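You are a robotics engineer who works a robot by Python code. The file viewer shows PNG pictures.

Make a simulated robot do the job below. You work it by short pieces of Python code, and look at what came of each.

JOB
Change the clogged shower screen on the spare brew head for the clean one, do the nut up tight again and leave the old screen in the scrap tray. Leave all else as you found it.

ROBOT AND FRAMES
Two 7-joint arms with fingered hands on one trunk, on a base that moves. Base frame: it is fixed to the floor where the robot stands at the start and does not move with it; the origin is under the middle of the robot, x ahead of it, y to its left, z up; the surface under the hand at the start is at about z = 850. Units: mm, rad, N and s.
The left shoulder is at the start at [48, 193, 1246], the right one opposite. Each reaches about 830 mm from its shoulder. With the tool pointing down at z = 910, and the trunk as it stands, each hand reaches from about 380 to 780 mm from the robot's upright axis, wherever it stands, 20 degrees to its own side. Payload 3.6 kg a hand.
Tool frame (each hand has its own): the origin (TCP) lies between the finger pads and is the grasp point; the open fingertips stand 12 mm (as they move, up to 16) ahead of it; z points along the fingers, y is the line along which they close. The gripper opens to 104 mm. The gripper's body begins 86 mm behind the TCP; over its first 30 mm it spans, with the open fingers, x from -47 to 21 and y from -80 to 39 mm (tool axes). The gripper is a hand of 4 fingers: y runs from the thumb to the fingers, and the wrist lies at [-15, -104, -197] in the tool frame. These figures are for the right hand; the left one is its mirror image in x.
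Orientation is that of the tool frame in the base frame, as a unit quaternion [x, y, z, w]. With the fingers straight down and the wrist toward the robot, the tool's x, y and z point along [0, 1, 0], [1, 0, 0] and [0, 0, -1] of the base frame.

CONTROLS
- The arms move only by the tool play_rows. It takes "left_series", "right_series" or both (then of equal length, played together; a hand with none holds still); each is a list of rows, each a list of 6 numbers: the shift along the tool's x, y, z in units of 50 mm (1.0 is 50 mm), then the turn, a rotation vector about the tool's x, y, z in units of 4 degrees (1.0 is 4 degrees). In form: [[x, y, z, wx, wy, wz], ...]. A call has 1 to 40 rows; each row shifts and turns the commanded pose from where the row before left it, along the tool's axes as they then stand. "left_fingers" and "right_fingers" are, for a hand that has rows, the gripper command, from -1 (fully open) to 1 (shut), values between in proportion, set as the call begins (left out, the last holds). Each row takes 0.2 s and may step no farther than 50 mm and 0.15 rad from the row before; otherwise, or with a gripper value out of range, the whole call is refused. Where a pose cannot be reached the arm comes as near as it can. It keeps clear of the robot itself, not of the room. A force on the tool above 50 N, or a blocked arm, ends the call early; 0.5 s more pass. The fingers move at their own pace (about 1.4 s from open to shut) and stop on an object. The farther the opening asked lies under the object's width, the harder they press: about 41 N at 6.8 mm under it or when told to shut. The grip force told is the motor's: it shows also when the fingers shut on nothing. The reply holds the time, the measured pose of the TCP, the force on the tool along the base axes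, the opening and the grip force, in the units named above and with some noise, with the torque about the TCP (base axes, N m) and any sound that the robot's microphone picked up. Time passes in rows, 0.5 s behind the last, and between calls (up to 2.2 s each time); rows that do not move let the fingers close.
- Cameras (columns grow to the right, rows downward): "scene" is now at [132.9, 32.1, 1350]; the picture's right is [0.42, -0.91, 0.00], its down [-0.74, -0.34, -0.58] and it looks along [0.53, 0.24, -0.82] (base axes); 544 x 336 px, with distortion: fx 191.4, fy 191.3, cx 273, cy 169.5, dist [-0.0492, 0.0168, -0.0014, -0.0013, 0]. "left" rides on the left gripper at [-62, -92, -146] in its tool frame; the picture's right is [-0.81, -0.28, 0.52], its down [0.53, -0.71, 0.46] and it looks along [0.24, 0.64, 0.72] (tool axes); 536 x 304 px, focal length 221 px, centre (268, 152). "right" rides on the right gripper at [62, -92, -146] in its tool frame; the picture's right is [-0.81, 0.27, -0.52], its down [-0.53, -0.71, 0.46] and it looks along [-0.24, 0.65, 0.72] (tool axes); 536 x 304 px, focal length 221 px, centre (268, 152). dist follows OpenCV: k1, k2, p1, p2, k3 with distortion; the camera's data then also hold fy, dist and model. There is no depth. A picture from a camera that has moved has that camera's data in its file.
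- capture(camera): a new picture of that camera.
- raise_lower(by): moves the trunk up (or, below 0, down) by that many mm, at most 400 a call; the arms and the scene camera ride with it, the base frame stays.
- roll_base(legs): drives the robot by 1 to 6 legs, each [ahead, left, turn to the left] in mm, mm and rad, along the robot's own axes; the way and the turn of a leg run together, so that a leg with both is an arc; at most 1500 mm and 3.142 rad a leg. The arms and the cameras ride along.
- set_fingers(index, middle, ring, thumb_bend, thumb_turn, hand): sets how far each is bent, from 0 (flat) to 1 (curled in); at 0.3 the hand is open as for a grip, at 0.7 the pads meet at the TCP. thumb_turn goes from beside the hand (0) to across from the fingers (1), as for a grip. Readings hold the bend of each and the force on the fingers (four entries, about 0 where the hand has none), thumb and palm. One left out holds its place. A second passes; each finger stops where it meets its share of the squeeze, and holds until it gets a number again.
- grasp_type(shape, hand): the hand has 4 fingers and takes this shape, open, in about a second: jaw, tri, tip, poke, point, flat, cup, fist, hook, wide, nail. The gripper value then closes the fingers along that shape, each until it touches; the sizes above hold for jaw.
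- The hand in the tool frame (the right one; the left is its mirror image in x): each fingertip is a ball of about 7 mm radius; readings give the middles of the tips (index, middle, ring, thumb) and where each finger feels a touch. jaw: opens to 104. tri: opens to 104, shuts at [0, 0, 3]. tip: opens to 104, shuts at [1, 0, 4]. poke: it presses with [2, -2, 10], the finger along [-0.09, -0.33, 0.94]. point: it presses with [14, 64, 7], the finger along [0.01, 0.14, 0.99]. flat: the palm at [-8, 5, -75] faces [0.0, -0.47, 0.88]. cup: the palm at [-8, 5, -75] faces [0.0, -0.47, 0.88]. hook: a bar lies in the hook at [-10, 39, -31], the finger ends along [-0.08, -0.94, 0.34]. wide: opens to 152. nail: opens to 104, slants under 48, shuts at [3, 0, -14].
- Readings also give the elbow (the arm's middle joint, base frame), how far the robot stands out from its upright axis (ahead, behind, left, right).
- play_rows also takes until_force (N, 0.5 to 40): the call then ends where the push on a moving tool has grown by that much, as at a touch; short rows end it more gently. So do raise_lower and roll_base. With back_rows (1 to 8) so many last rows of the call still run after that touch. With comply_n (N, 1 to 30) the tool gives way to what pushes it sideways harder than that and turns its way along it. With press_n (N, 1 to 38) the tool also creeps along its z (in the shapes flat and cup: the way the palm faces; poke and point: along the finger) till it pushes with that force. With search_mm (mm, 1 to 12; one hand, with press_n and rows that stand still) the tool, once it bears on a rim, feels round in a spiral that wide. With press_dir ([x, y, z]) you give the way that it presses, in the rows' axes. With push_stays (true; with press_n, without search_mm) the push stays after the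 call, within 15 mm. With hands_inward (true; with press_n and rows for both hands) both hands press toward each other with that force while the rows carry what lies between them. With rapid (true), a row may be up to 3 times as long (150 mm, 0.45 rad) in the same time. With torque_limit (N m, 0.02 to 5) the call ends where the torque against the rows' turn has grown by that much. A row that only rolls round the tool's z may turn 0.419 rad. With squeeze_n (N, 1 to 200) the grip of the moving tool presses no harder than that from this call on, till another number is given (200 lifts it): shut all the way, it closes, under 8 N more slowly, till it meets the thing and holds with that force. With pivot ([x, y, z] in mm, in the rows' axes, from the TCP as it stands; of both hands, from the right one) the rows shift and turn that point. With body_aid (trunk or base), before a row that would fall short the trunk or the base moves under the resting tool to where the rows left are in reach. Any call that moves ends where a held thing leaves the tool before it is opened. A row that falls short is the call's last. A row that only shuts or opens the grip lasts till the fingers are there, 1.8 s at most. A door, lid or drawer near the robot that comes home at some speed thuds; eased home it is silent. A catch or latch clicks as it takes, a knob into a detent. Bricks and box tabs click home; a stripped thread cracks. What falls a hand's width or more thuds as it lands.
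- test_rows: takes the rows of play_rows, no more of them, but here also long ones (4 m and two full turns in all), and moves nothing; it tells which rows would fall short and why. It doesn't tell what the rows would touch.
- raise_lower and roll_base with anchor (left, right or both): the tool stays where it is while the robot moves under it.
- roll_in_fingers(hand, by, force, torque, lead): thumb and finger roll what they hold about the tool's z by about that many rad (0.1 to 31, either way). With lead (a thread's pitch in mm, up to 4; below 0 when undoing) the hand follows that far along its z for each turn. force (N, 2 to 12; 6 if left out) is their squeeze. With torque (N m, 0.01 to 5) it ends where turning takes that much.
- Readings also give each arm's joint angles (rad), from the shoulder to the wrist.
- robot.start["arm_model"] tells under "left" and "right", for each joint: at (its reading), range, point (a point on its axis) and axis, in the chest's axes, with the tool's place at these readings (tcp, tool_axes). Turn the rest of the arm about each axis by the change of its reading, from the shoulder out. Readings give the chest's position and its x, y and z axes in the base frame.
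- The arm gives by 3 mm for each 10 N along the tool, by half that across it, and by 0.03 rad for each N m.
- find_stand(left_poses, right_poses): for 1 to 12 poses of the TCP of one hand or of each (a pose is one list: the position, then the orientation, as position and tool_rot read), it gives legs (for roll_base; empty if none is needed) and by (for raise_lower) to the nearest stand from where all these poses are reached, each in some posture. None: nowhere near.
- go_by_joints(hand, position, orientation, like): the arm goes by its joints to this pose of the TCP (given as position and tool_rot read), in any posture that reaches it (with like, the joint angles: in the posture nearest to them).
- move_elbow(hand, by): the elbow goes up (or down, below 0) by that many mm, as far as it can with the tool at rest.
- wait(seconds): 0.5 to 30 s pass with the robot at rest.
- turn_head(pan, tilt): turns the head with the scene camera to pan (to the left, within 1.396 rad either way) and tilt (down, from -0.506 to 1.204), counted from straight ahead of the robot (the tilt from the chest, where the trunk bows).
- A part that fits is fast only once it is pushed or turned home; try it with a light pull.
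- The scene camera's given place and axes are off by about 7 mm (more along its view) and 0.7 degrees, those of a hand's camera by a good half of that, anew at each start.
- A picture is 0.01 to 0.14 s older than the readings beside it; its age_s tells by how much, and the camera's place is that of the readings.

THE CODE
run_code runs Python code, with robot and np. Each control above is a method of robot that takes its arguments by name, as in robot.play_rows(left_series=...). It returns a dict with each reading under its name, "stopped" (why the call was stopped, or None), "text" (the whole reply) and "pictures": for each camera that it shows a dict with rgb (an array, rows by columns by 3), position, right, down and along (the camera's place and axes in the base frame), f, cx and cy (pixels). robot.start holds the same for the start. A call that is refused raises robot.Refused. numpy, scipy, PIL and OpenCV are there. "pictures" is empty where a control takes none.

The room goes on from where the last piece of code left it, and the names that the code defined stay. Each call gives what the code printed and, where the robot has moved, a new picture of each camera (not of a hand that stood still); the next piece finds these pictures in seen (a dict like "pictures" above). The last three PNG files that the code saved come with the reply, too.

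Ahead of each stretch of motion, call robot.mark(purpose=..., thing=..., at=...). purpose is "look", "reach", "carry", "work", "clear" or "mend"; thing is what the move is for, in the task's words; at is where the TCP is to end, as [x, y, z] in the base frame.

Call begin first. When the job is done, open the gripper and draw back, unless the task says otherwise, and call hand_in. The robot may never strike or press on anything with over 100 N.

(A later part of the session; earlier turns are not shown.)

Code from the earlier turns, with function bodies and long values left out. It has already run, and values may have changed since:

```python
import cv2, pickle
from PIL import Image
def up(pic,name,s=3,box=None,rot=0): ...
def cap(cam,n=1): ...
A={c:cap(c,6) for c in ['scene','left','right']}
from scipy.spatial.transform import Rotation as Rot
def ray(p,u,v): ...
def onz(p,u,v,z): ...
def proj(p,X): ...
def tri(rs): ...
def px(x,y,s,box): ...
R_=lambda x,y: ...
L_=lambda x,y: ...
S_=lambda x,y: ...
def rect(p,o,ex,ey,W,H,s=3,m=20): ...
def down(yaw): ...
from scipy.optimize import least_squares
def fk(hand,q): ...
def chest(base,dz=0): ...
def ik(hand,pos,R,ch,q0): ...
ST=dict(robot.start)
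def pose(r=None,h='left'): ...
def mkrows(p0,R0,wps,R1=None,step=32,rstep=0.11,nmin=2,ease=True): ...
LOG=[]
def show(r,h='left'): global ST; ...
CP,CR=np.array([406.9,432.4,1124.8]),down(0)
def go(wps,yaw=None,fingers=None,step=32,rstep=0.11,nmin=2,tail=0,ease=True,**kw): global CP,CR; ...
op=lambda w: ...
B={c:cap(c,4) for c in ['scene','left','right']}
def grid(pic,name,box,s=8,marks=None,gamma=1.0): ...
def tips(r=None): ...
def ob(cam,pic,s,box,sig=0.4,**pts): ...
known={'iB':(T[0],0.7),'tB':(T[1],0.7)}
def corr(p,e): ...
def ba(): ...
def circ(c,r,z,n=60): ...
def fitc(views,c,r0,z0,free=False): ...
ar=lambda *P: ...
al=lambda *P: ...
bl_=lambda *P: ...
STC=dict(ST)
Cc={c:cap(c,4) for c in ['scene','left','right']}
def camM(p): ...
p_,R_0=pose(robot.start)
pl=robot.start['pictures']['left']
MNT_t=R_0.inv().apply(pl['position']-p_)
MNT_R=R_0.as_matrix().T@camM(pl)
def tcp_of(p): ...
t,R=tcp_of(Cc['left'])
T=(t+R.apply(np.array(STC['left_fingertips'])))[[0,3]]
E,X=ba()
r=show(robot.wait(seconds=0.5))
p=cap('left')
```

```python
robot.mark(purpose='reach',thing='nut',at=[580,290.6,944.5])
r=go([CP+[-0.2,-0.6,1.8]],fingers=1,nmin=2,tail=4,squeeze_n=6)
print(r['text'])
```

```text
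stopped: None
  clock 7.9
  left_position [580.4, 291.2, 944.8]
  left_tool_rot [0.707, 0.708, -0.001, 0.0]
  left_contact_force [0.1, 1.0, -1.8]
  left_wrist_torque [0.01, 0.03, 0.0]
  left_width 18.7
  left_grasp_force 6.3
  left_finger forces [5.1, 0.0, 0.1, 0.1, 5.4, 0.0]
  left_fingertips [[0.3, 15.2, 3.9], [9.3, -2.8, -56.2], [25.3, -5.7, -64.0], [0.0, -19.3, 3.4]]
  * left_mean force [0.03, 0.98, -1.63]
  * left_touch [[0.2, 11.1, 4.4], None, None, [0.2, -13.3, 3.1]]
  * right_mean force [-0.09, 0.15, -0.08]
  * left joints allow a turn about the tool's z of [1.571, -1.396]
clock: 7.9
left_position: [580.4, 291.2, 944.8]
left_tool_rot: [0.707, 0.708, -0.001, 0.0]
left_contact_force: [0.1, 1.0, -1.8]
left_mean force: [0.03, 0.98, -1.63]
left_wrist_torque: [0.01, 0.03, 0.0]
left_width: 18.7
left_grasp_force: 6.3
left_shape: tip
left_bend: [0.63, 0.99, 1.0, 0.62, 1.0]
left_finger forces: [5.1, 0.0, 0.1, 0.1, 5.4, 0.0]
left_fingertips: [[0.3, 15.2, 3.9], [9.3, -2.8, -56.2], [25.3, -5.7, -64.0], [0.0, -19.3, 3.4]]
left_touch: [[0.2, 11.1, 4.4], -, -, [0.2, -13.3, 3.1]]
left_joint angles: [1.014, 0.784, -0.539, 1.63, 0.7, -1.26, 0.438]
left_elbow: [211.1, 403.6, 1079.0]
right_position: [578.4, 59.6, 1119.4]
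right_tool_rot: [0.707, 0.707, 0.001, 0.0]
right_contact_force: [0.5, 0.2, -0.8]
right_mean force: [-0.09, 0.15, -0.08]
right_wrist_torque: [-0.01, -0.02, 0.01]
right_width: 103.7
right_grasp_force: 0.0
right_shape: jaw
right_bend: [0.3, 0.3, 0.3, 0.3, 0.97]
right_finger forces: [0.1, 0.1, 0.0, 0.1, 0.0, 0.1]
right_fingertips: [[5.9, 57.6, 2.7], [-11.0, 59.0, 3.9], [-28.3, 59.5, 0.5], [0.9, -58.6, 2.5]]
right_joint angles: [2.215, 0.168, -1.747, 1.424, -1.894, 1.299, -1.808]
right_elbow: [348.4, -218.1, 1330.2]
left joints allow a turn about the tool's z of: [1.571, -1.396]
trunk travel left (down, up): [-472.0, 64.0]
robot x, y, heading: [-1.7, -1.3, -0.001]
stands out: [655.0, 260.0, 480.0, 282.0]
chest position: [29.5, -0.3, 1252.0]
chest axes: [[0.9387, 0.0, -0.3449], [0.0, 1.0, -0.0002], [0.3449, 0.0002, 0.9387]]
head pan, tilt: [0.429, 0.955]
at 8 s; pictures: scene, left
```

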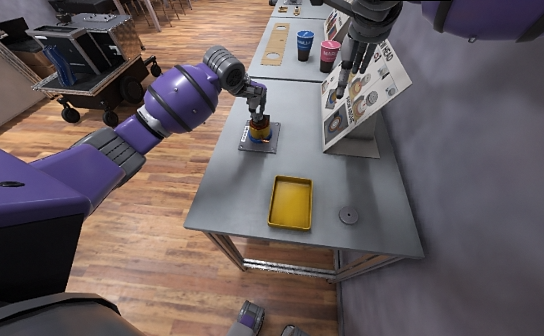

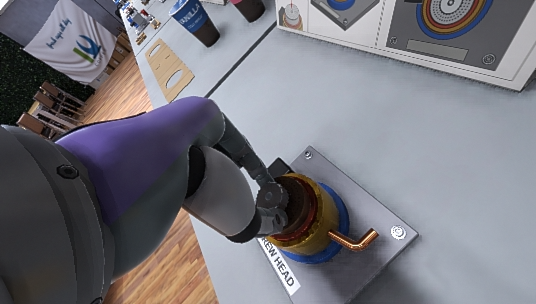

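```python
D0={c:cap(c,4) for c in ['left','right']}; STD=dict(ST)
robot.mark(purpose='work',thing='nut',at=[580,291,947])
r=show(robot.roll_in_fingers(hand='left',by=-12.6,force=10,lead=-1.0))
print(r['text'][:700])
D1={c:cap(c,4) for c in ['left','right']}
def side(pics,name,box,s=8,gamma=0.6):
    ims=[cv2.resize((255*(p['rgb'][box[1]:box[3],box[0]:box[2]]/255.)**gamma).astype(np.uint8),None,fx=s,fy=s,interpolation=cv2.INTER_CUBIC) for p in pics]
    Image.fromarray(np.hstack(ims)).save(name)
side([D0['left'],D1['left']],'l.png',(240,160,320,245),9)
side([D0['right'],D1['right']],'r.png',(0,100,80,185),9)
```

```text
stopped: None
  clock 70.0
  left_position [578.9, 288.8, 947.6]
  left_tool_rot [0.256, 0.967, -0.001, 0.009]
  left_contact_force [-0.4, 0.5, 0.8]
  left_wrist_torque [0.03, 0.0, -0.01]
  left_width 28.6
  left_grasp_force 0.2
  left_finger forces [0.1, 0.0, 0.1, 0.1, 0.0, 0.1]
  left_fingertips [[0.2, 21.0, 4.3], [8.2, -4.4, -48.2], [25.0, -7.4, -56.5], [0.2, -21.7, 2.7]]
  * left_mean force [-0.06, -0.08, 0.03]
  * right_mean force [0.1, 0.17, -0.12]
  * fingers rolled -9.425
  * strokes 6
clock: 70.0
left_position: [578.9, 288.8, 947.6]
left_tool_rot: [0.256, 0.967, -0.001, 0.009]
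left_contact_force: [-0.4, 0.5, 0.8]
left_mean force: [-0.06, -0.08, 0.03]
left_wrist_torque: [0.03, 0.0, -0.01]
left_width: 28.6
left_grasp_force: 0.2
left_shape: tip
left_bend: [0.59, 0.93, 0.95, 0.6, 1.0]
left_finger forces: [0.1, 0.0, 0.1, 0.1, 0.0, 0.1]
left_fingertips: [[0.2, 21.0, 4.3], [8.2, -4.4, -48.2], [25.0, -7.4, -56.5], [0.2, -21.7, 2.7]]
left_joint angles: [1.073, 0.422, -0.469, 1.524, 0.007, -1.857, 1.262]
left_elbow: [260.5, 311.0, 1044.7]
right_position: [578.4, 59.3, 1119.4]
right_tool_rot: [0.707, 0.707, 0.001, 0.0]
right_contact_force: [-0.3, -0.2, -0.3]
right_mean force: [0.1,
at 70 s; pictures: scene, left, l.png, r.png
```

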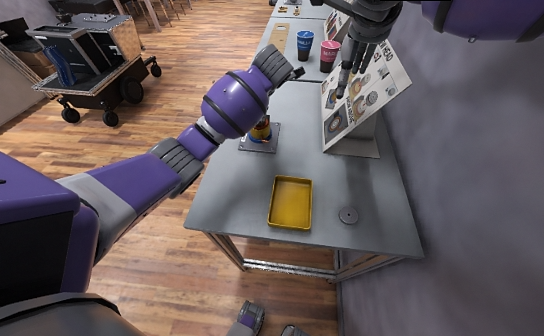

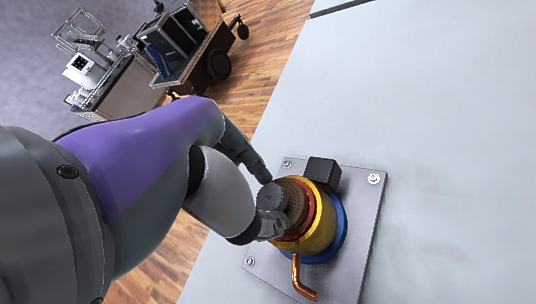

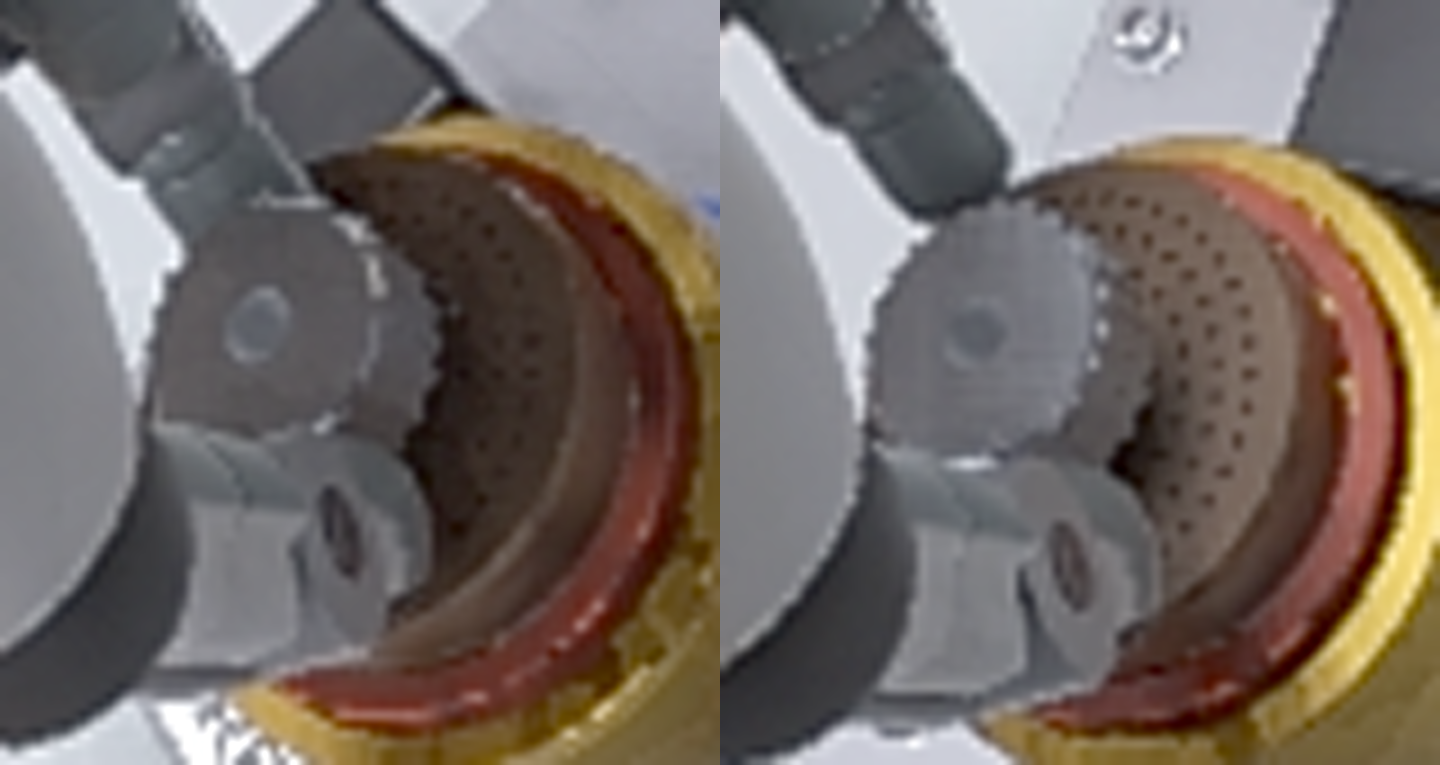

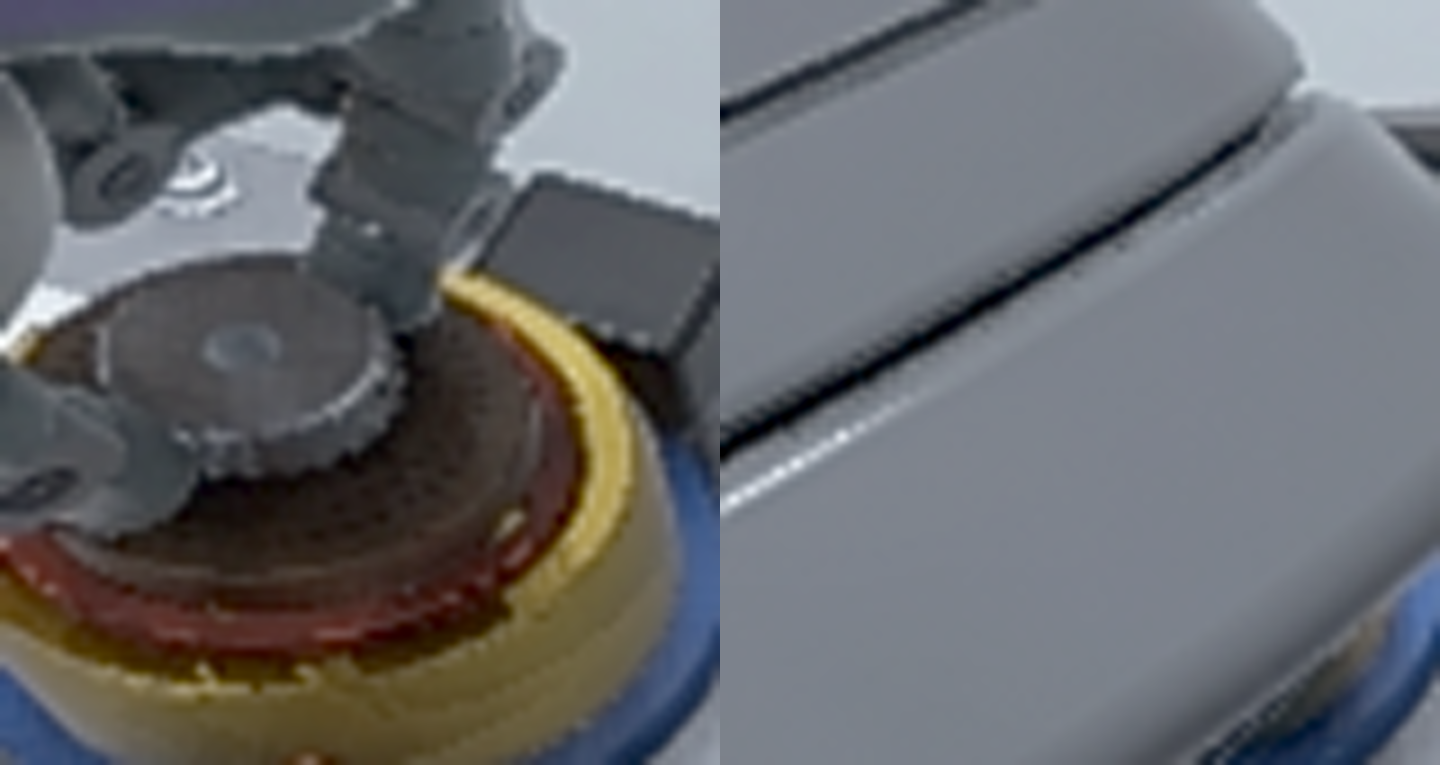

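```python
print(LOG[-1]['text'][700:])
print(D0['left']['position'],D1['left']['position'])
DL0=corr(D0['left'],E['left']); DL1=corr(D1['left'],E['left'])
grid(DL0,'l.png',(235,135,425,295),7,None,0.7)
grid(DL1,'r.png',(235,135,425,295),7,None,0.7)
```

```text
0.17, -0.12]
right_wrist_torque: [0.0, 0.02, 0.0]
right_width: 103.7
right_grasp_force: 0.0
right_shape: jaw
right_bend: [0.3, 0.3, 0.3, 0.3, 0.97]
right_finger forces: [0.0, 0.0, 0.0, 0.1, 0.0, 0.1]
right_fingertips: [[5.9, 57.6, 2.7], [-11.0, 59.0, 3.9], [-28.3, 59.5, 0.5], [0.9, -58.6, 2.5]]
right_joint angles: [2.215, 0.168, -1.747, 1.424, -1.894, 1.299, -1.808]
right_elbow: [348.4, -218.1, 1330.2]
trunk travel left (down, up): [-472.0, 64.0]
robot x, y, heading: [-1.7, -1.3, -0.001]
stands out: [655.0, 260.0, 383.0, 282.0]
chest position: [29.4, -0.6, 1252.0]
chest axes: [[0.9387, 0.0, -0.3448], [0.0, 1.0, 0.0], [0.3448, 0.0, 0.9387]]
head pan, tilt: [0.429, 0.955]
fingers rolled: -9.425
strokes: 6
[ 488.6  228.4 1091.6] [ 585.9  179.5 1095.9]
at 70 s; pictures: l.png, r.png
```

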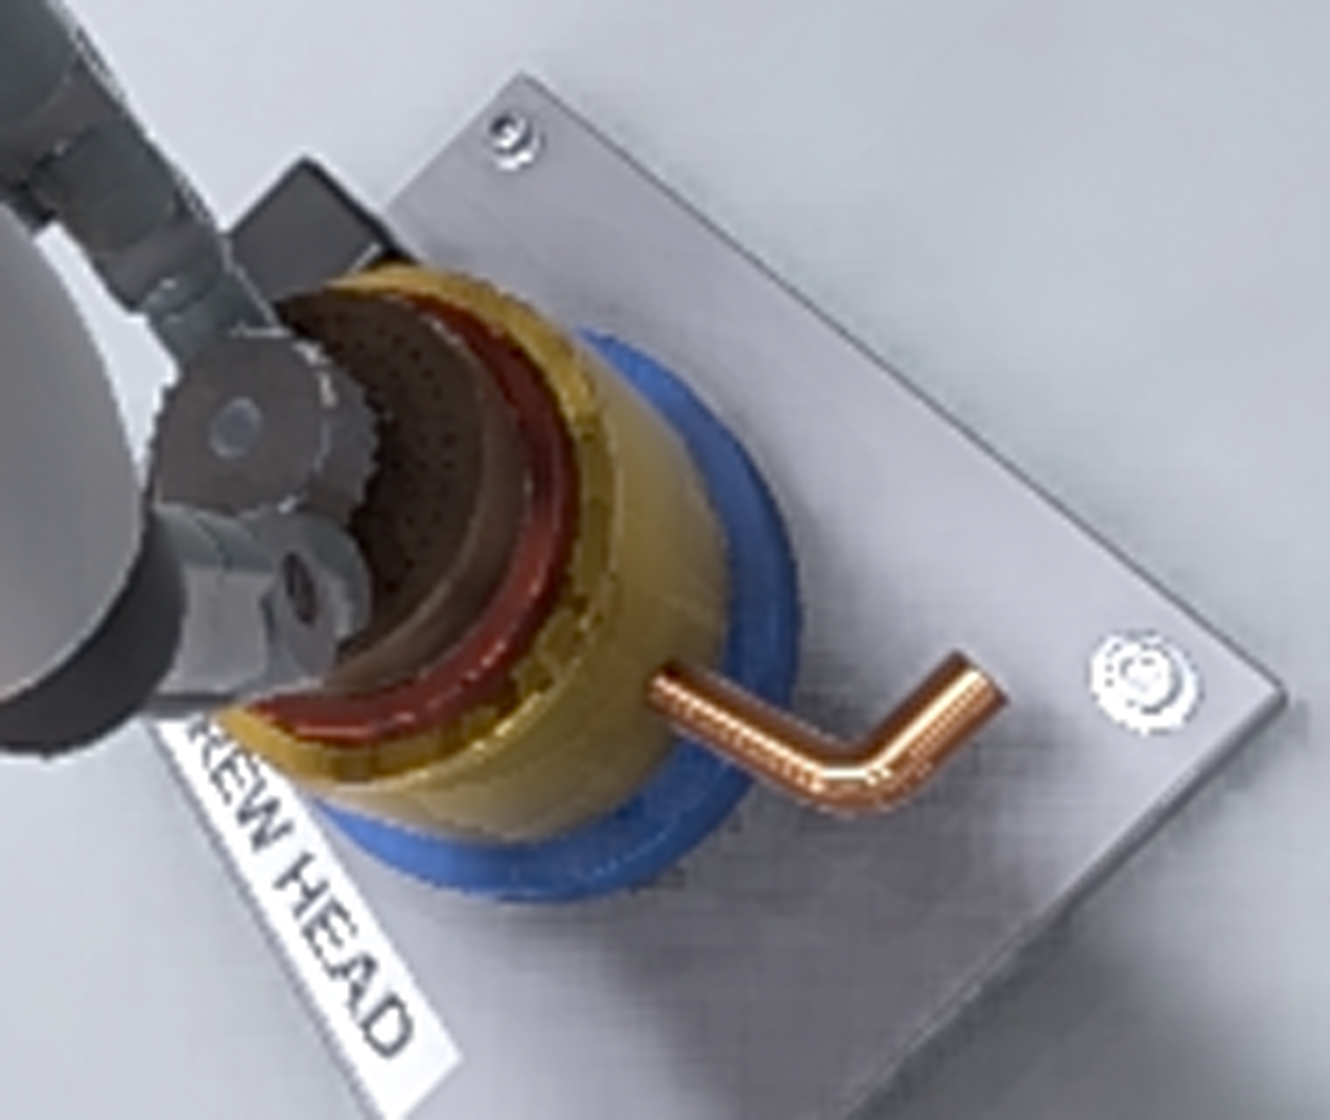

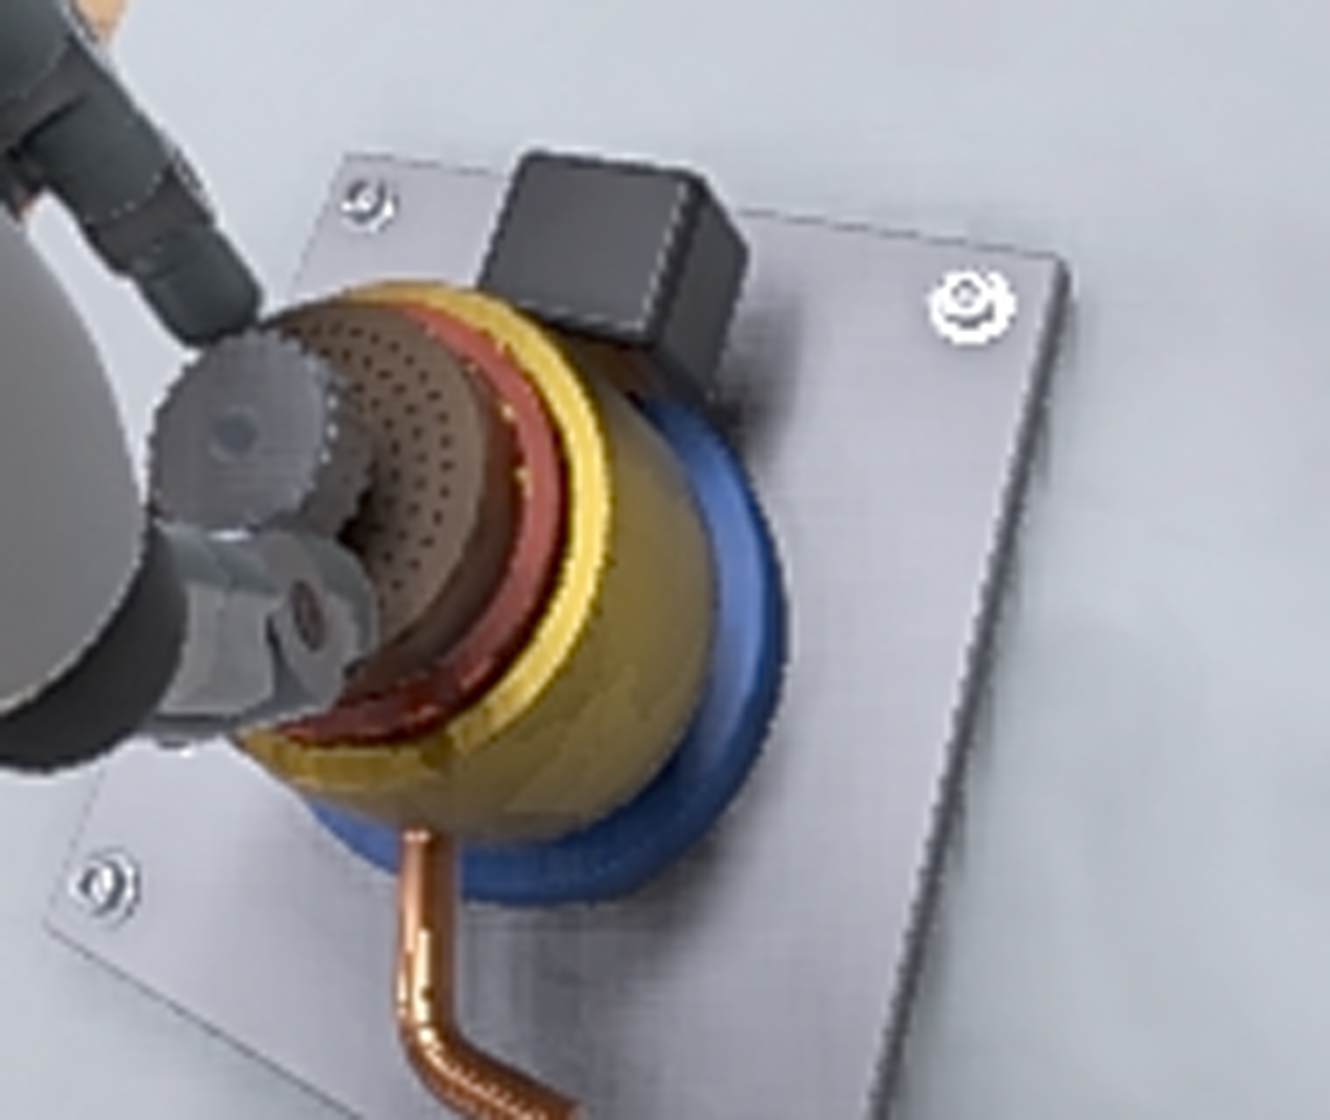

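```python
grid(DL0,'l.png',(250,165,330,255),12,None,0.55)
grid(DL1,'r.png',(250,165,330,255),12,None,0.7)
c=X['nut']
def axis_h(p,uv,c):
    o,d=ray(p,*uv); t=((c[:2]-o[:2])@d[:2])/(d[:2]@d[:2]); Q=o+t*d; return Q,np.linalg.norm(Q[:2]-c[:2])
print(axis_h(DL0,px(237,427,7,(235,135)),c),axis_h(DL1,px(234,434,7,(235,135)),c))
ob('left',D0['left'],7,(235,135),0.3,nut=(237,427),cFR=(523,72),cNR=(1283,690),sFR=(511,135),sNR=(1141,676))
ob('left',D1['left'],7,(235,135),0.4,cFL=(345,153),cFR=(1060,257),sFL=(366,199),sFR=(966,296),sNL=(101,882))
E2,X2=ba()
print(axis_h(corr(D1['left'],E2['left']),px(234,434,7,(235,135)),X2['nut']))
```

```text
(array([578.73, 289.78, 948.81]), np.float64(0.7927240536401677)) (array([577.86, 290.39, 947.71]), np.float64(0.4222149985365654))
left [ 0.39 -2.12 -3.19  1.78 -7.15  1.12]
right [ -0.71   1.68  -4.38 -15.16   0.91  -0.83]
scene [ 0.34 -4.7   7.84  8.17 -3.27  6.85]
bL [998.84 183.76 856.07] [10.17  1.79  6.55]
bR [596.03  59.88 854.31] [1.27 1.64 3.09]
cFL [630.88 372.31 861.28] [0.65 0.94 1.73]
cFR [668.56 249.56 860.35] [0.87 0.53 1.88]
cNR [526.49 206.04 858.52] [0.63 0.58 1.98]
iB [618.91 290.01 998.06] [0.66 0.55 0.64]
iC [606.38 291.51 939.85] [0.93 0.6  0.67]
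nut [578.98 289.69 948.2 ] [0.65 0.58 1.3 ]
sFL [624.46 360.74 861.85] [0.59 0.91 1.73]
sFR [656.14 256.87 862.77] [0.8  0.5  1.83]
sNL [501.03 323.73 862.77] [0.65 0.68 1.33]
sNR [533.2  219.45 861.92] [0.65 0.58 2.04]
tB [548.74 290.9  996.7 ] [0.71 0.63 0.7 ]
tC [553.08 290.77 940.13] [0.88 0.63 0.68]
rms 1.252308931477774 [('left', 'sFR', array([0.6, 4.7])), ('left', 'sFL', array([-0.9,  2.6])), ('left', 'nut', array([-0.2, -2.6])), ('left', 'sFR', array([ 0.2, -3.4])), ('left', 'sNR', array([-1.4, -3.8])), ('left', 'cNR', array([-4.7, -5.2])), ('left', 'cFR', array([-2.1, -1.8])), ('left', 'nut', array([0.8, 2.4])), ('left', 'cNR', array([2.2, 0.4])), ('left', 'sNR', array([1.8, 3. ]))]
(array([578.55, 289.66, 949.2 ]), np.float64(0.43817970802484085))
at 70 s; pictures: l.png, r.png
```

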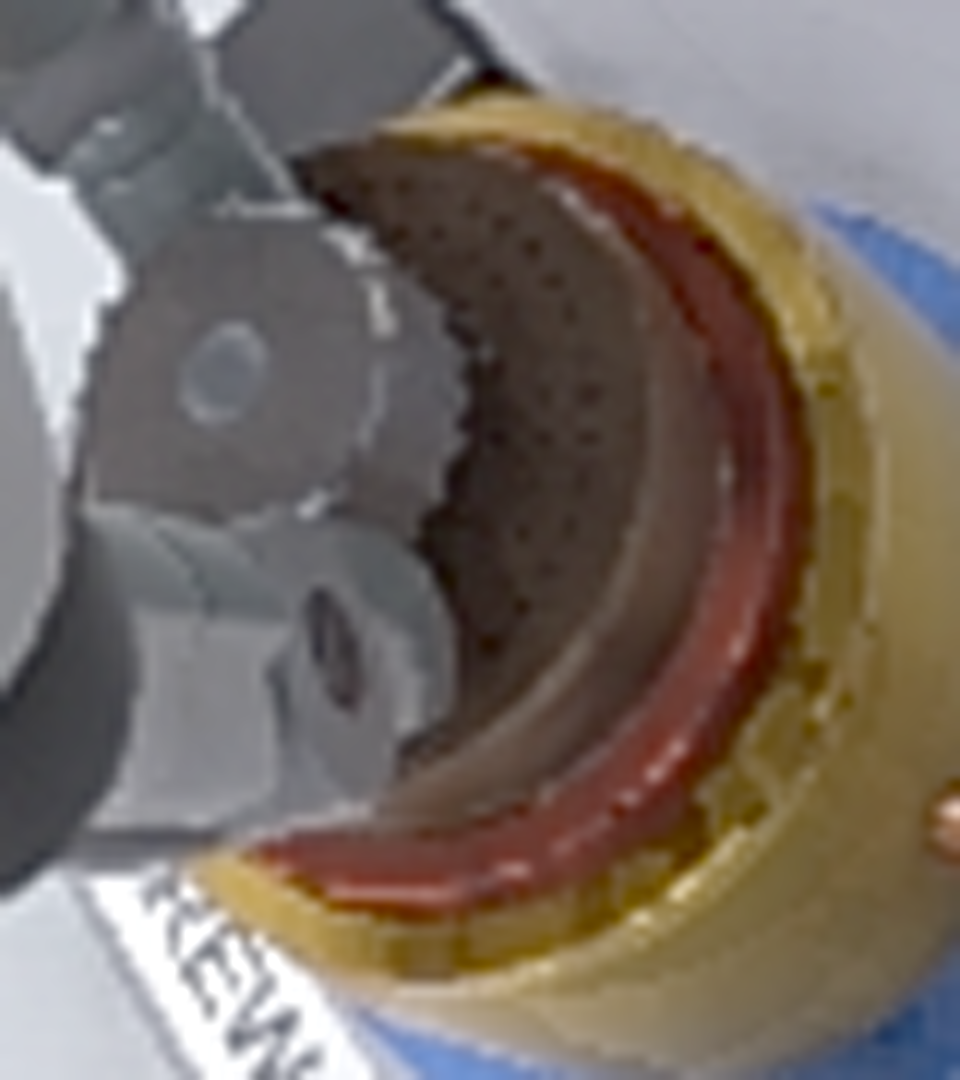

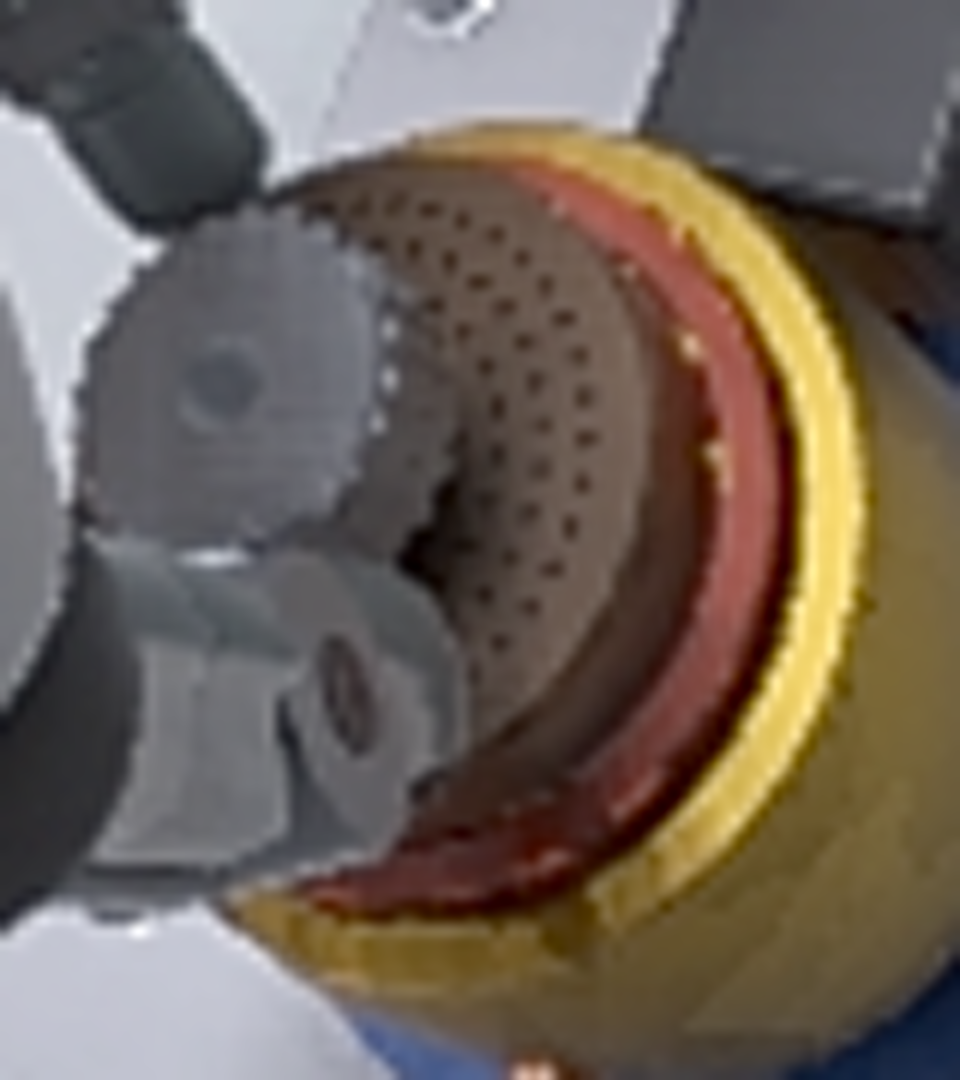

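```python
from scipy.ndimage import gaussian_filter, map_coordinates
def gray(p): return p['rgb'].astype(float).mean(2)
def ringfit(p,c0,z,r0,a0,a1,rng=2.0):
    g=np.log(gray(p)+8); d=gaussian_filter(g,0.5)-gaussian_filter(g,1.6)
    a=np.radians(np.linspace(a0,a1,200)); best=[]
    def sc(x):
        q=proj(p,np.c_[x[0]+x[2]*np.cos(a),x[1]+x[2]*np.sin(a),np.full(len(a),z)])
        return map_coordinates(d,[q[:,1],q[:,0]],order=3,prefilter=True).mean()
    from scipy.optimize import minimize
    for dx in (-1,0,1):
        for dy in (-1,0,1):
            s=minimize(lambda x:sc([x[0],x[1],r0]),[c0[0]+dx,c0[1]+dy],method='Nelder-Mead',options=dict(initial_simplex=np.array([[0,0],[.4,0],[0,.4]])+[c0[0]+dx,c0[1]+dy],xatol=.02,fatol=1e-5)); best.append((s.fun,s.x))
    return min(best,key=lambda b:b[0])
d1=[(360,210),(397,203),(431,209),(464,219),(496,234),(521,258),(545,287),(565,318),(579,355),(584,398),(587,437),(582,483),(571,527),(554,570),(531,607),(499,641)]
Q=np.array([onz(DL1,*px(x,y,12,(250,165)),930) for x,y in d1])
s=least_squares(lambda x:np.linalg.norm(Q[:,:2]-x[:2],axis=1)-x[2],[578,290,19]); print(s.x,s.fun.std(),np.degrees(np.arctan2(*(Q[:,:2]-s.x[:2]).T[::-1])))
rr=s.x[2]
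ang=np.degrees(np.arctan2(*(Q[:,:2]-s.x[:2]).T[::-1]))
CL=corr(Cc['left'],E['left'])
for nm,p,off,dot in [('D1',DL1,0,px(222,382,12,(250,165))),('D0',DL0,-60,px(224,372,12,(250,165))),('C',CL,-60,px(386,452,10,(230,150)))]:
    f,cc=ringfit(p,s.x,930,rr,ang[1]+off,ang[-2]+off)
    print(nm,f,cc,axis_h(p,dot,cc))
```

```text
[578.29 290.51  19.73] 0.12281088028383097 [  36.33   26.91   17.86    8.81   -0.34   -9.18  -18.62  -27.57  -36.75  -46.32  -54.81  -64.47  -73.7   -82.92  -91.57 -101.02]
D1 -0.1159820331704919 [578.24 290.55] (array([578.  , 290.53, 947.63]), np.float64(0.24304213890265675))
D0 -0.08684853790140325 [579.42 286.96] (array([577.83, 289.22, 950.49]), np.float64(2.767596390047916))
C -0.07585164929450461 [579.   290.78] (array([578.86, 290.97, 946.41]), np.float64(0.2375987600135134))
at 70 s; pictures: none, as the robot has not moved
```

```python
robot.mark(purpose='work',thing='nut',at=[579,290,951])
r=show(robot.roll_in_fingers(hand='left',by=-31,force=8,lead=-1.0))
print(r['text'][-200:])
D2={c:cap(c,4) for c in ['left','right']}
DL2=corr(D2['left'],E['left'])
side([D1['left'],D2['left']],'l.png',(250,165,330,255),9,0.7)
```

```text
stopped: None
  clock 140.7
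  left_position [578.9, 290.5, 952.0]
  left_tool_rot [0.25, 0.968, 0.002, 0.013]
  left_contact_force [-0.6, -0.3, -0.1]
  left_wrist_torque [0.0, -0.01, -0.02]
  left_width 27.3
  left_grasp_force 0.1
  left_finger forces [0.1, 0.1, 0.1, 0.0, 0.0, 0.1]
  left_fingertips [[-0.5, 21.8, 4.2], [8.2, -4.4, -48.2], [25.3, -7.1, -55.3], [0.3, -22.8, 3.6]]
  * left_mean force [0.06, 0.05, -0.3]
  * right_mean force [-0.05, -0.15, 0.04]
  * fingers rolled -9.425
  * strokes 7
 260.0, 363.0, 282.0]
chest position: [29.4, -0.6, 1252.0]
chest axes: [[0.9387, 0.0, -0.3448], [0.0, 1.0, 0.0], [0.3448, 0.0, 0.9387]]
head pan, tilt: [0.429, 0.955]
fingers rolled: -9.425
strokes: 7
at 141 s; pictures: scene, left, l.png
```

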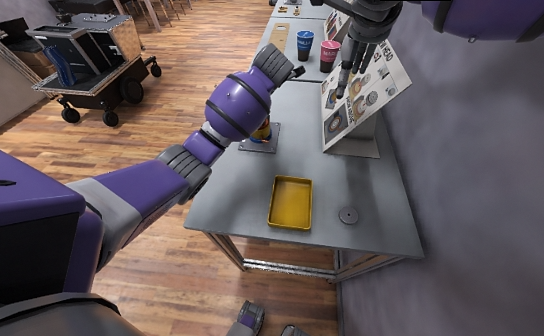

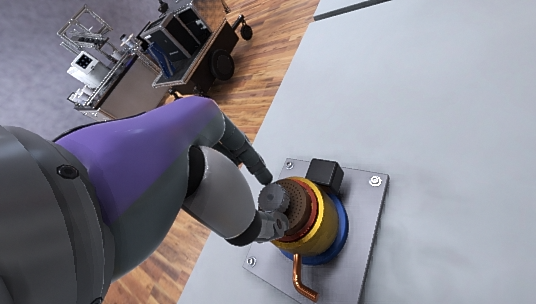

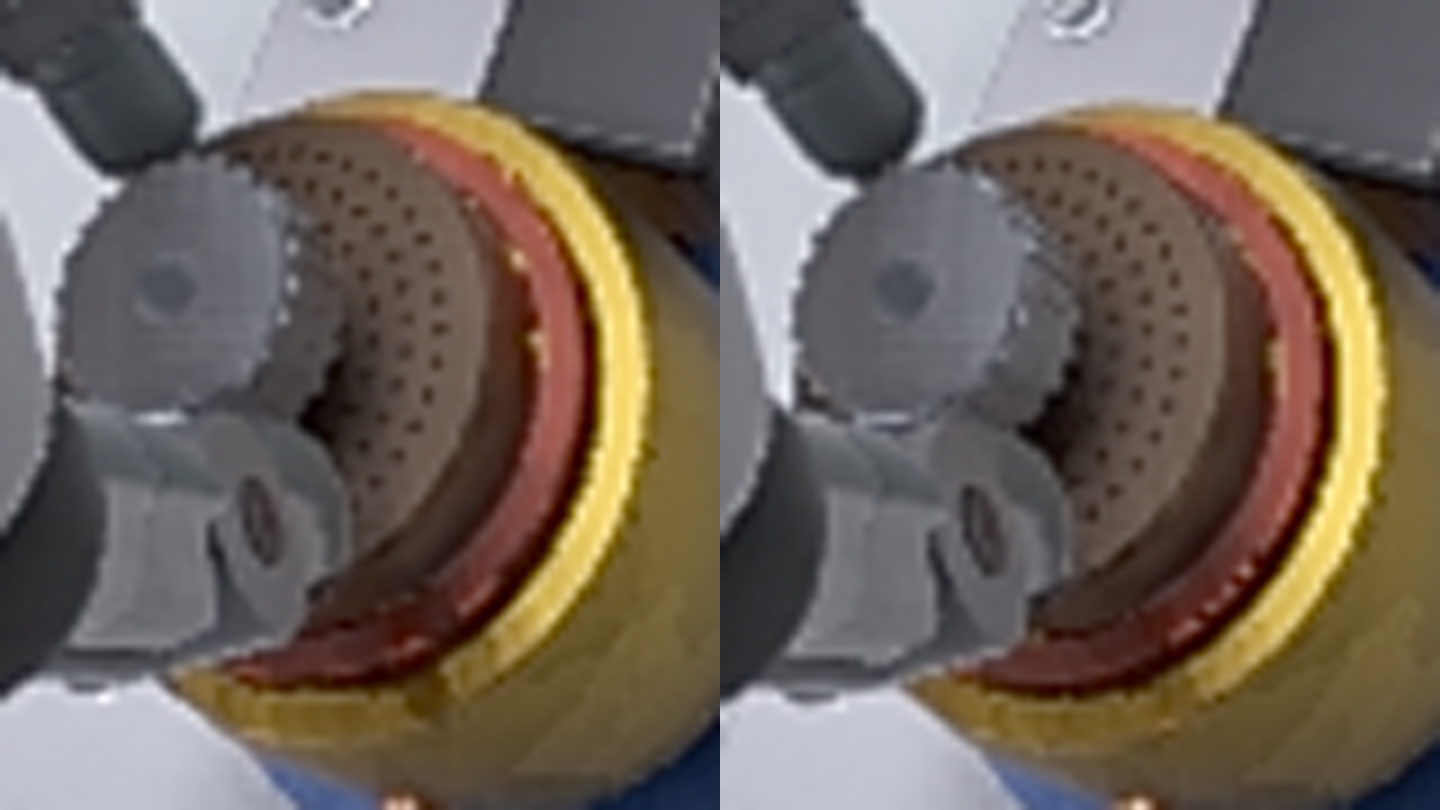

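```python
def dotc(p,uv,r=4):
    g=gaussian_filter(gray(p),0.5); u,v=uv
    for _ in range(5):
        U,V=np.meshgrid(np.arange(-r,r+.01,.25)+u,np.arange(-r,r+.01,.25)+v)
        G=map_coordinates(g,[V,U],order=1); m=(U-u)**2+(V-v)**2<=r*r
        w=np.clip(np.percentile(G[m],70)-G,0,None)*m
        u,v=(w*U).sum()/w.sum(),(w*V).sum()/w.sum()
    return u,v
for nm,p,dot in [('D1',DL1,px(166,287,9,(250,165))),('D2',DL2,px(184,287,9,(250,165)))]:
    dot=dotc(p,dot)
    f,cc=ringfit(p,[578.3,290.5],930,rr,ang[1],ang[-2])
    print(nm,np.round(dot,2),f,cc,axis_h(p,dot,cc),p['position'])
grid(DL2,'l.png',(250,165,330,255),12,[proj(DL2,circ(cc,rr,930))],0.7)
```

```text
D1 [267.64 196.34] -0.11598210611551224 [578.24 290.55] (array([577.85, 290.52, 948.14]), np.float64(0.3930144499047386)) [ 587.63  178.13 1099.68]
D2 [269.51 196.64] -0.11514908859535442 [577.3  289.98] (array([576.98, 289.95, 949.51]), np.float64(0.3187352200935492)) [ 586.21  177.64 1102.29]
at 141 s; pictures: l.png
```

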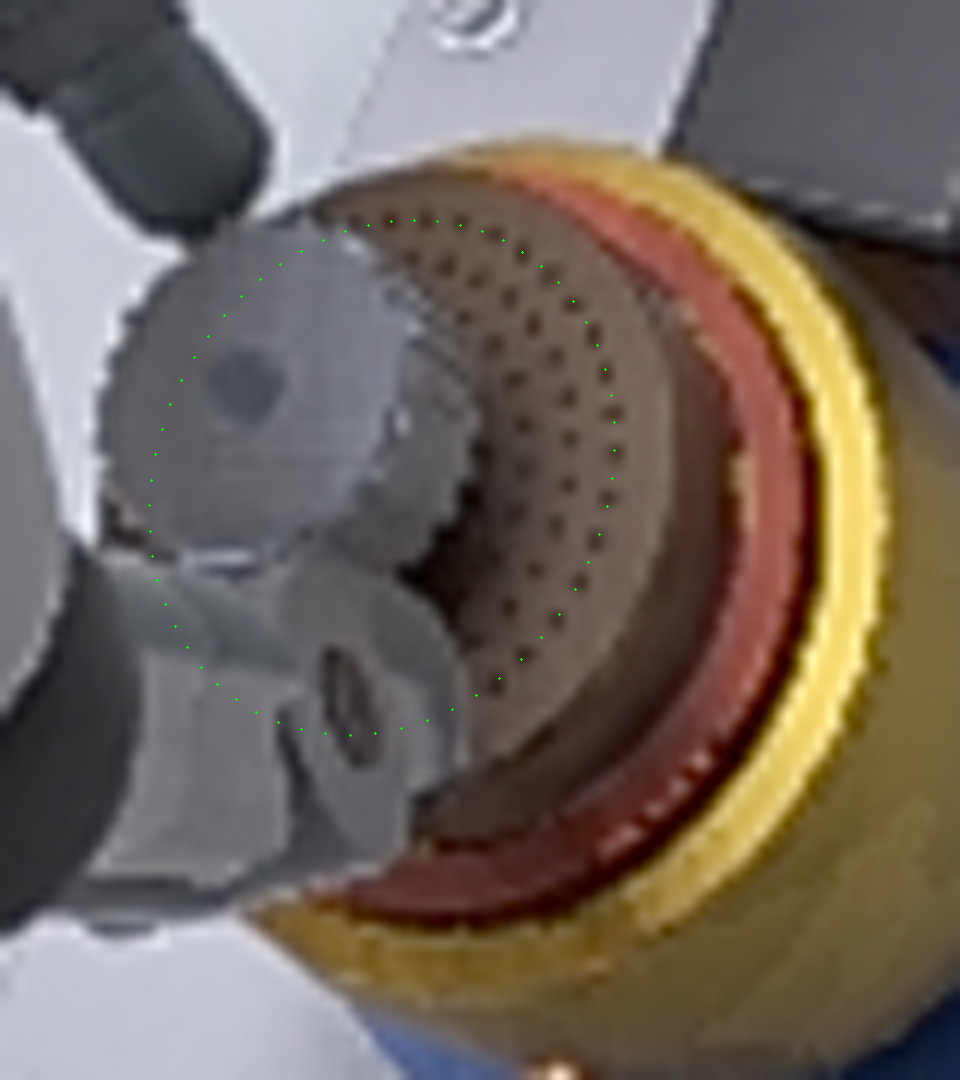

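```python
CP,CR=pose()
robot.mark(purpose='work',thing='nut',at=[579.5,290.6,950])
r=go([[579.6,290.8,948.3]],yaw=-0.5,fingers=op(36),rstep=0.14)
D3={c:cap(c,2) for c in ['left','right']}
side([D0['left'],D3['left']],'l.png',(240,160,320,245),9)
side([D0['right'],D3['right']],'r.png',(0,100,80,185),9)
```

```text
stopped: None
  clock 144.0
  left_position [578.7, 291.2, 948.1]
  left_tool_rot [0.861, 0.509, 0.0, 0.001]
  left_contact_force [-0.6, 0.4, 0.0]
  left_wrist_torque [0.01, 0.0, -0.04]
  left_width 32.9
  left_grasp_force 0.1
  left_finger forces [0.1, 0.0, 0.0, 0.0, 0.0, 0.0]
  left_fingertips [[-0.2, 24.0, 3.9], [8.1, -3.9, -47.0], [25.3, -7.1, -55.3], [-0.6, -26.1, 2.7]]
  * left joints allow a turn about the tool's z of [1.222, -2.793]
at 144 s; pictures: scene, left, l.png, r.png
```

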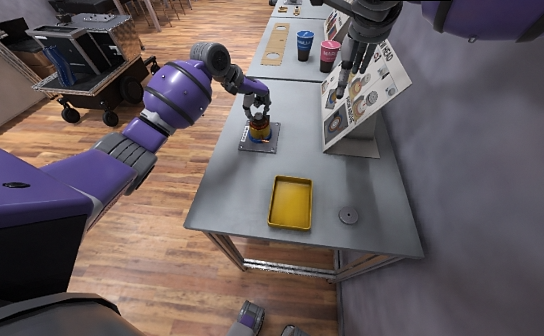

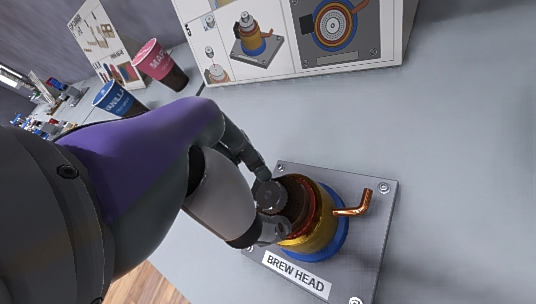

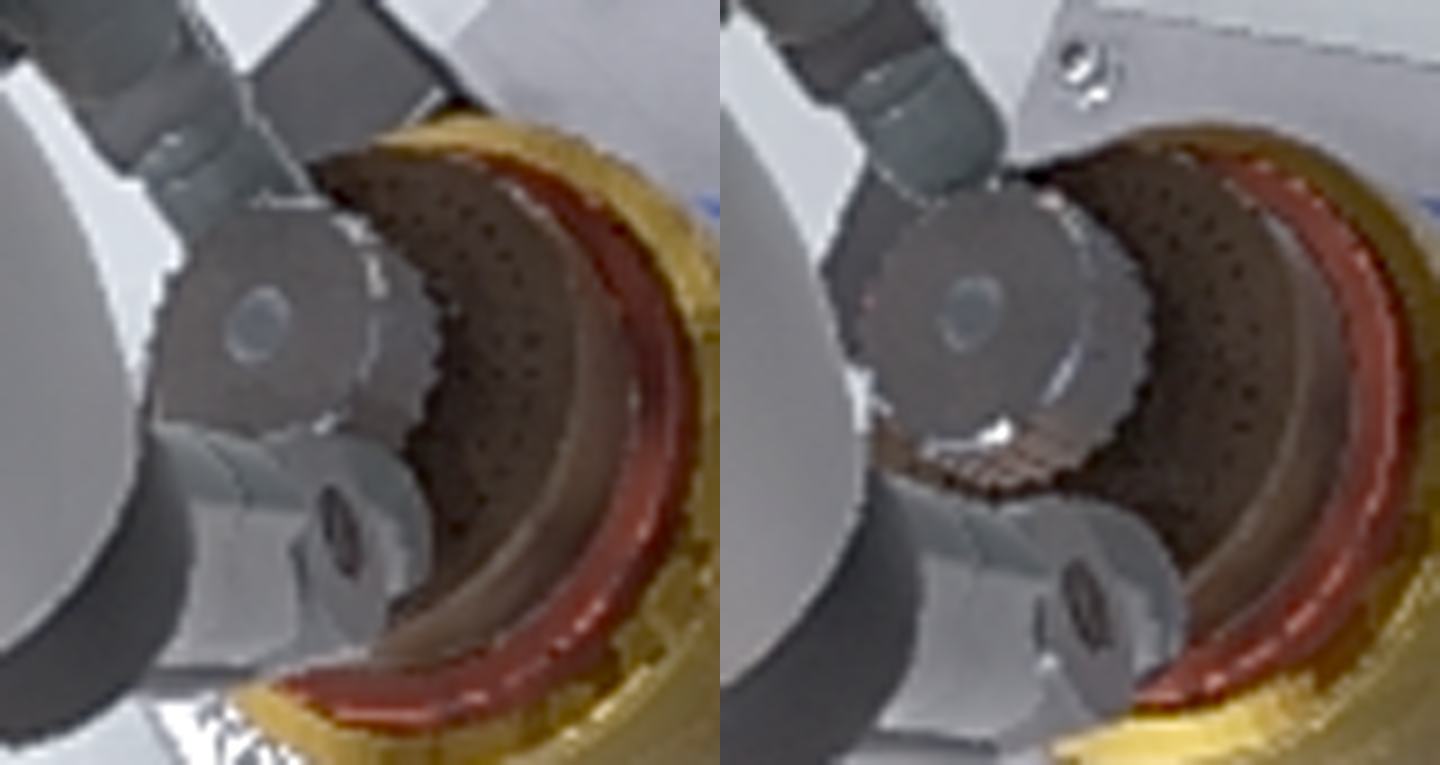

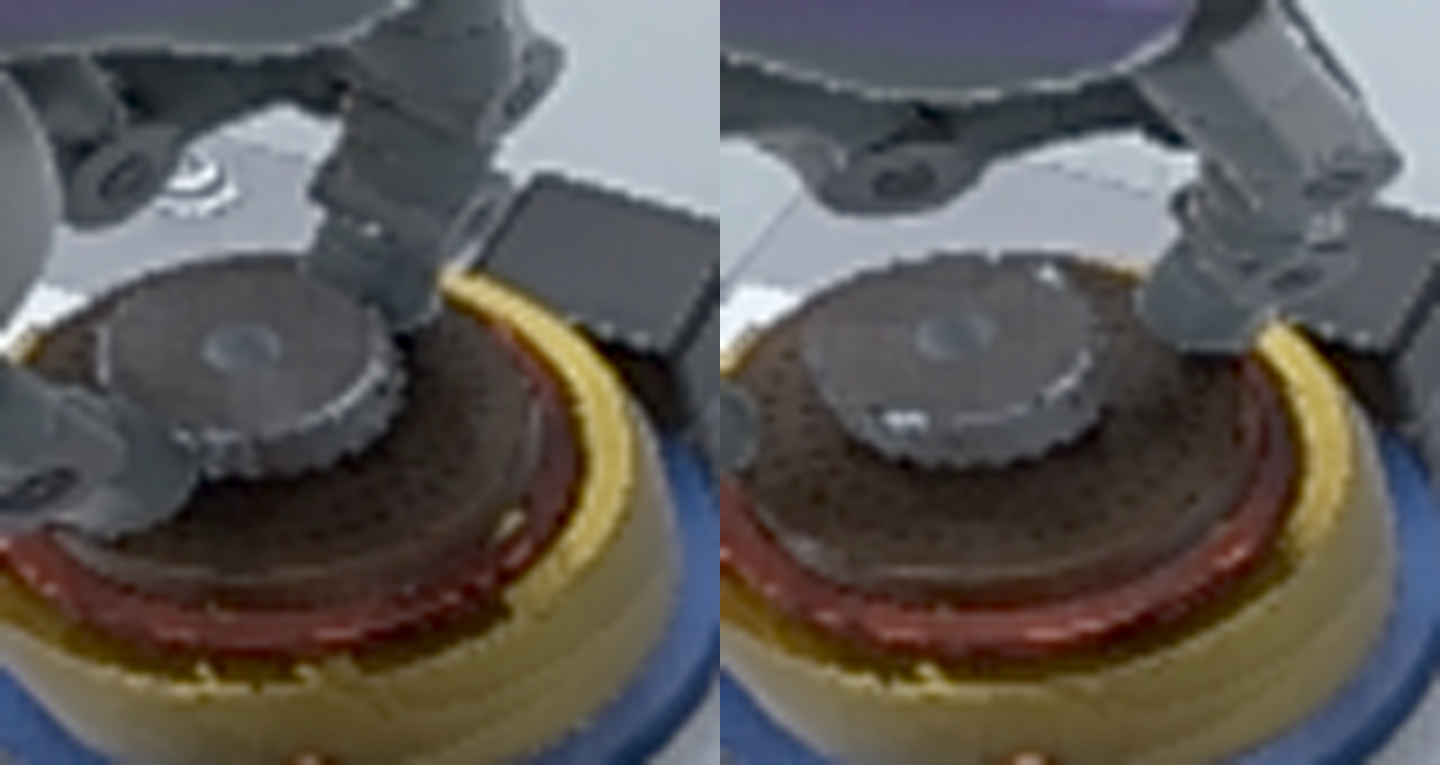

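```python
robot.mark(purpose='work',thing='nut',at=[579,290.5,951])
r=show(robot.roll_in_fingers(hand='left',by=-31,force=8,lead=-1.0))
print(r['text'][-200:])
D4={c:cap(c,4) for c in ['left','right']}
DL4=corr(D4['left'],E['left'])
side([D2['left'],D4['left']],'l.png',(250,165,330,255),9,0.7)
```

```text
stopped: None
  clock 218.6
  left_position [579.3, 289.7, 953.6]
  left_tool_rot [-0.187, 0.982, 0.0, 0.003]
  left_contact_force [0.7, 0.1, 0.6]
  left_wrist_torque [-0.01, 0.01, 0.01]
  left_width 22.4
  left_grasp_force 0.1
  left_finger forces [0.2, 0.0, 0.1, 0.0, 0.2, 0.1]
  left_fingertips [[-0.8, 19.7, 4.2], [9.5, -1.9, -59.2], [25.1, -4.6, -65.7], [1.2, -18.9, 2.8]]
  * left_mean force [0.19, -0.05, -0.37]
  * right_mean force [0.17, 0.29, -0.01]
  * fingers rolled -18.151
  * strokes 7
260.0, 335.0, 282.0]
chest position: [29.0, -0.6, 1252.8]
chest axes: [[0.9394, 0.0, -0.3429], [0.0, 1.0, 0.0], [0.3429, 0.0, 0.9394]]
head pan, tilt: [0.429, 0.955]
fingers rolled: -18.151
strokes: 7
at 219 s; pictures: scene, left, l.png
```

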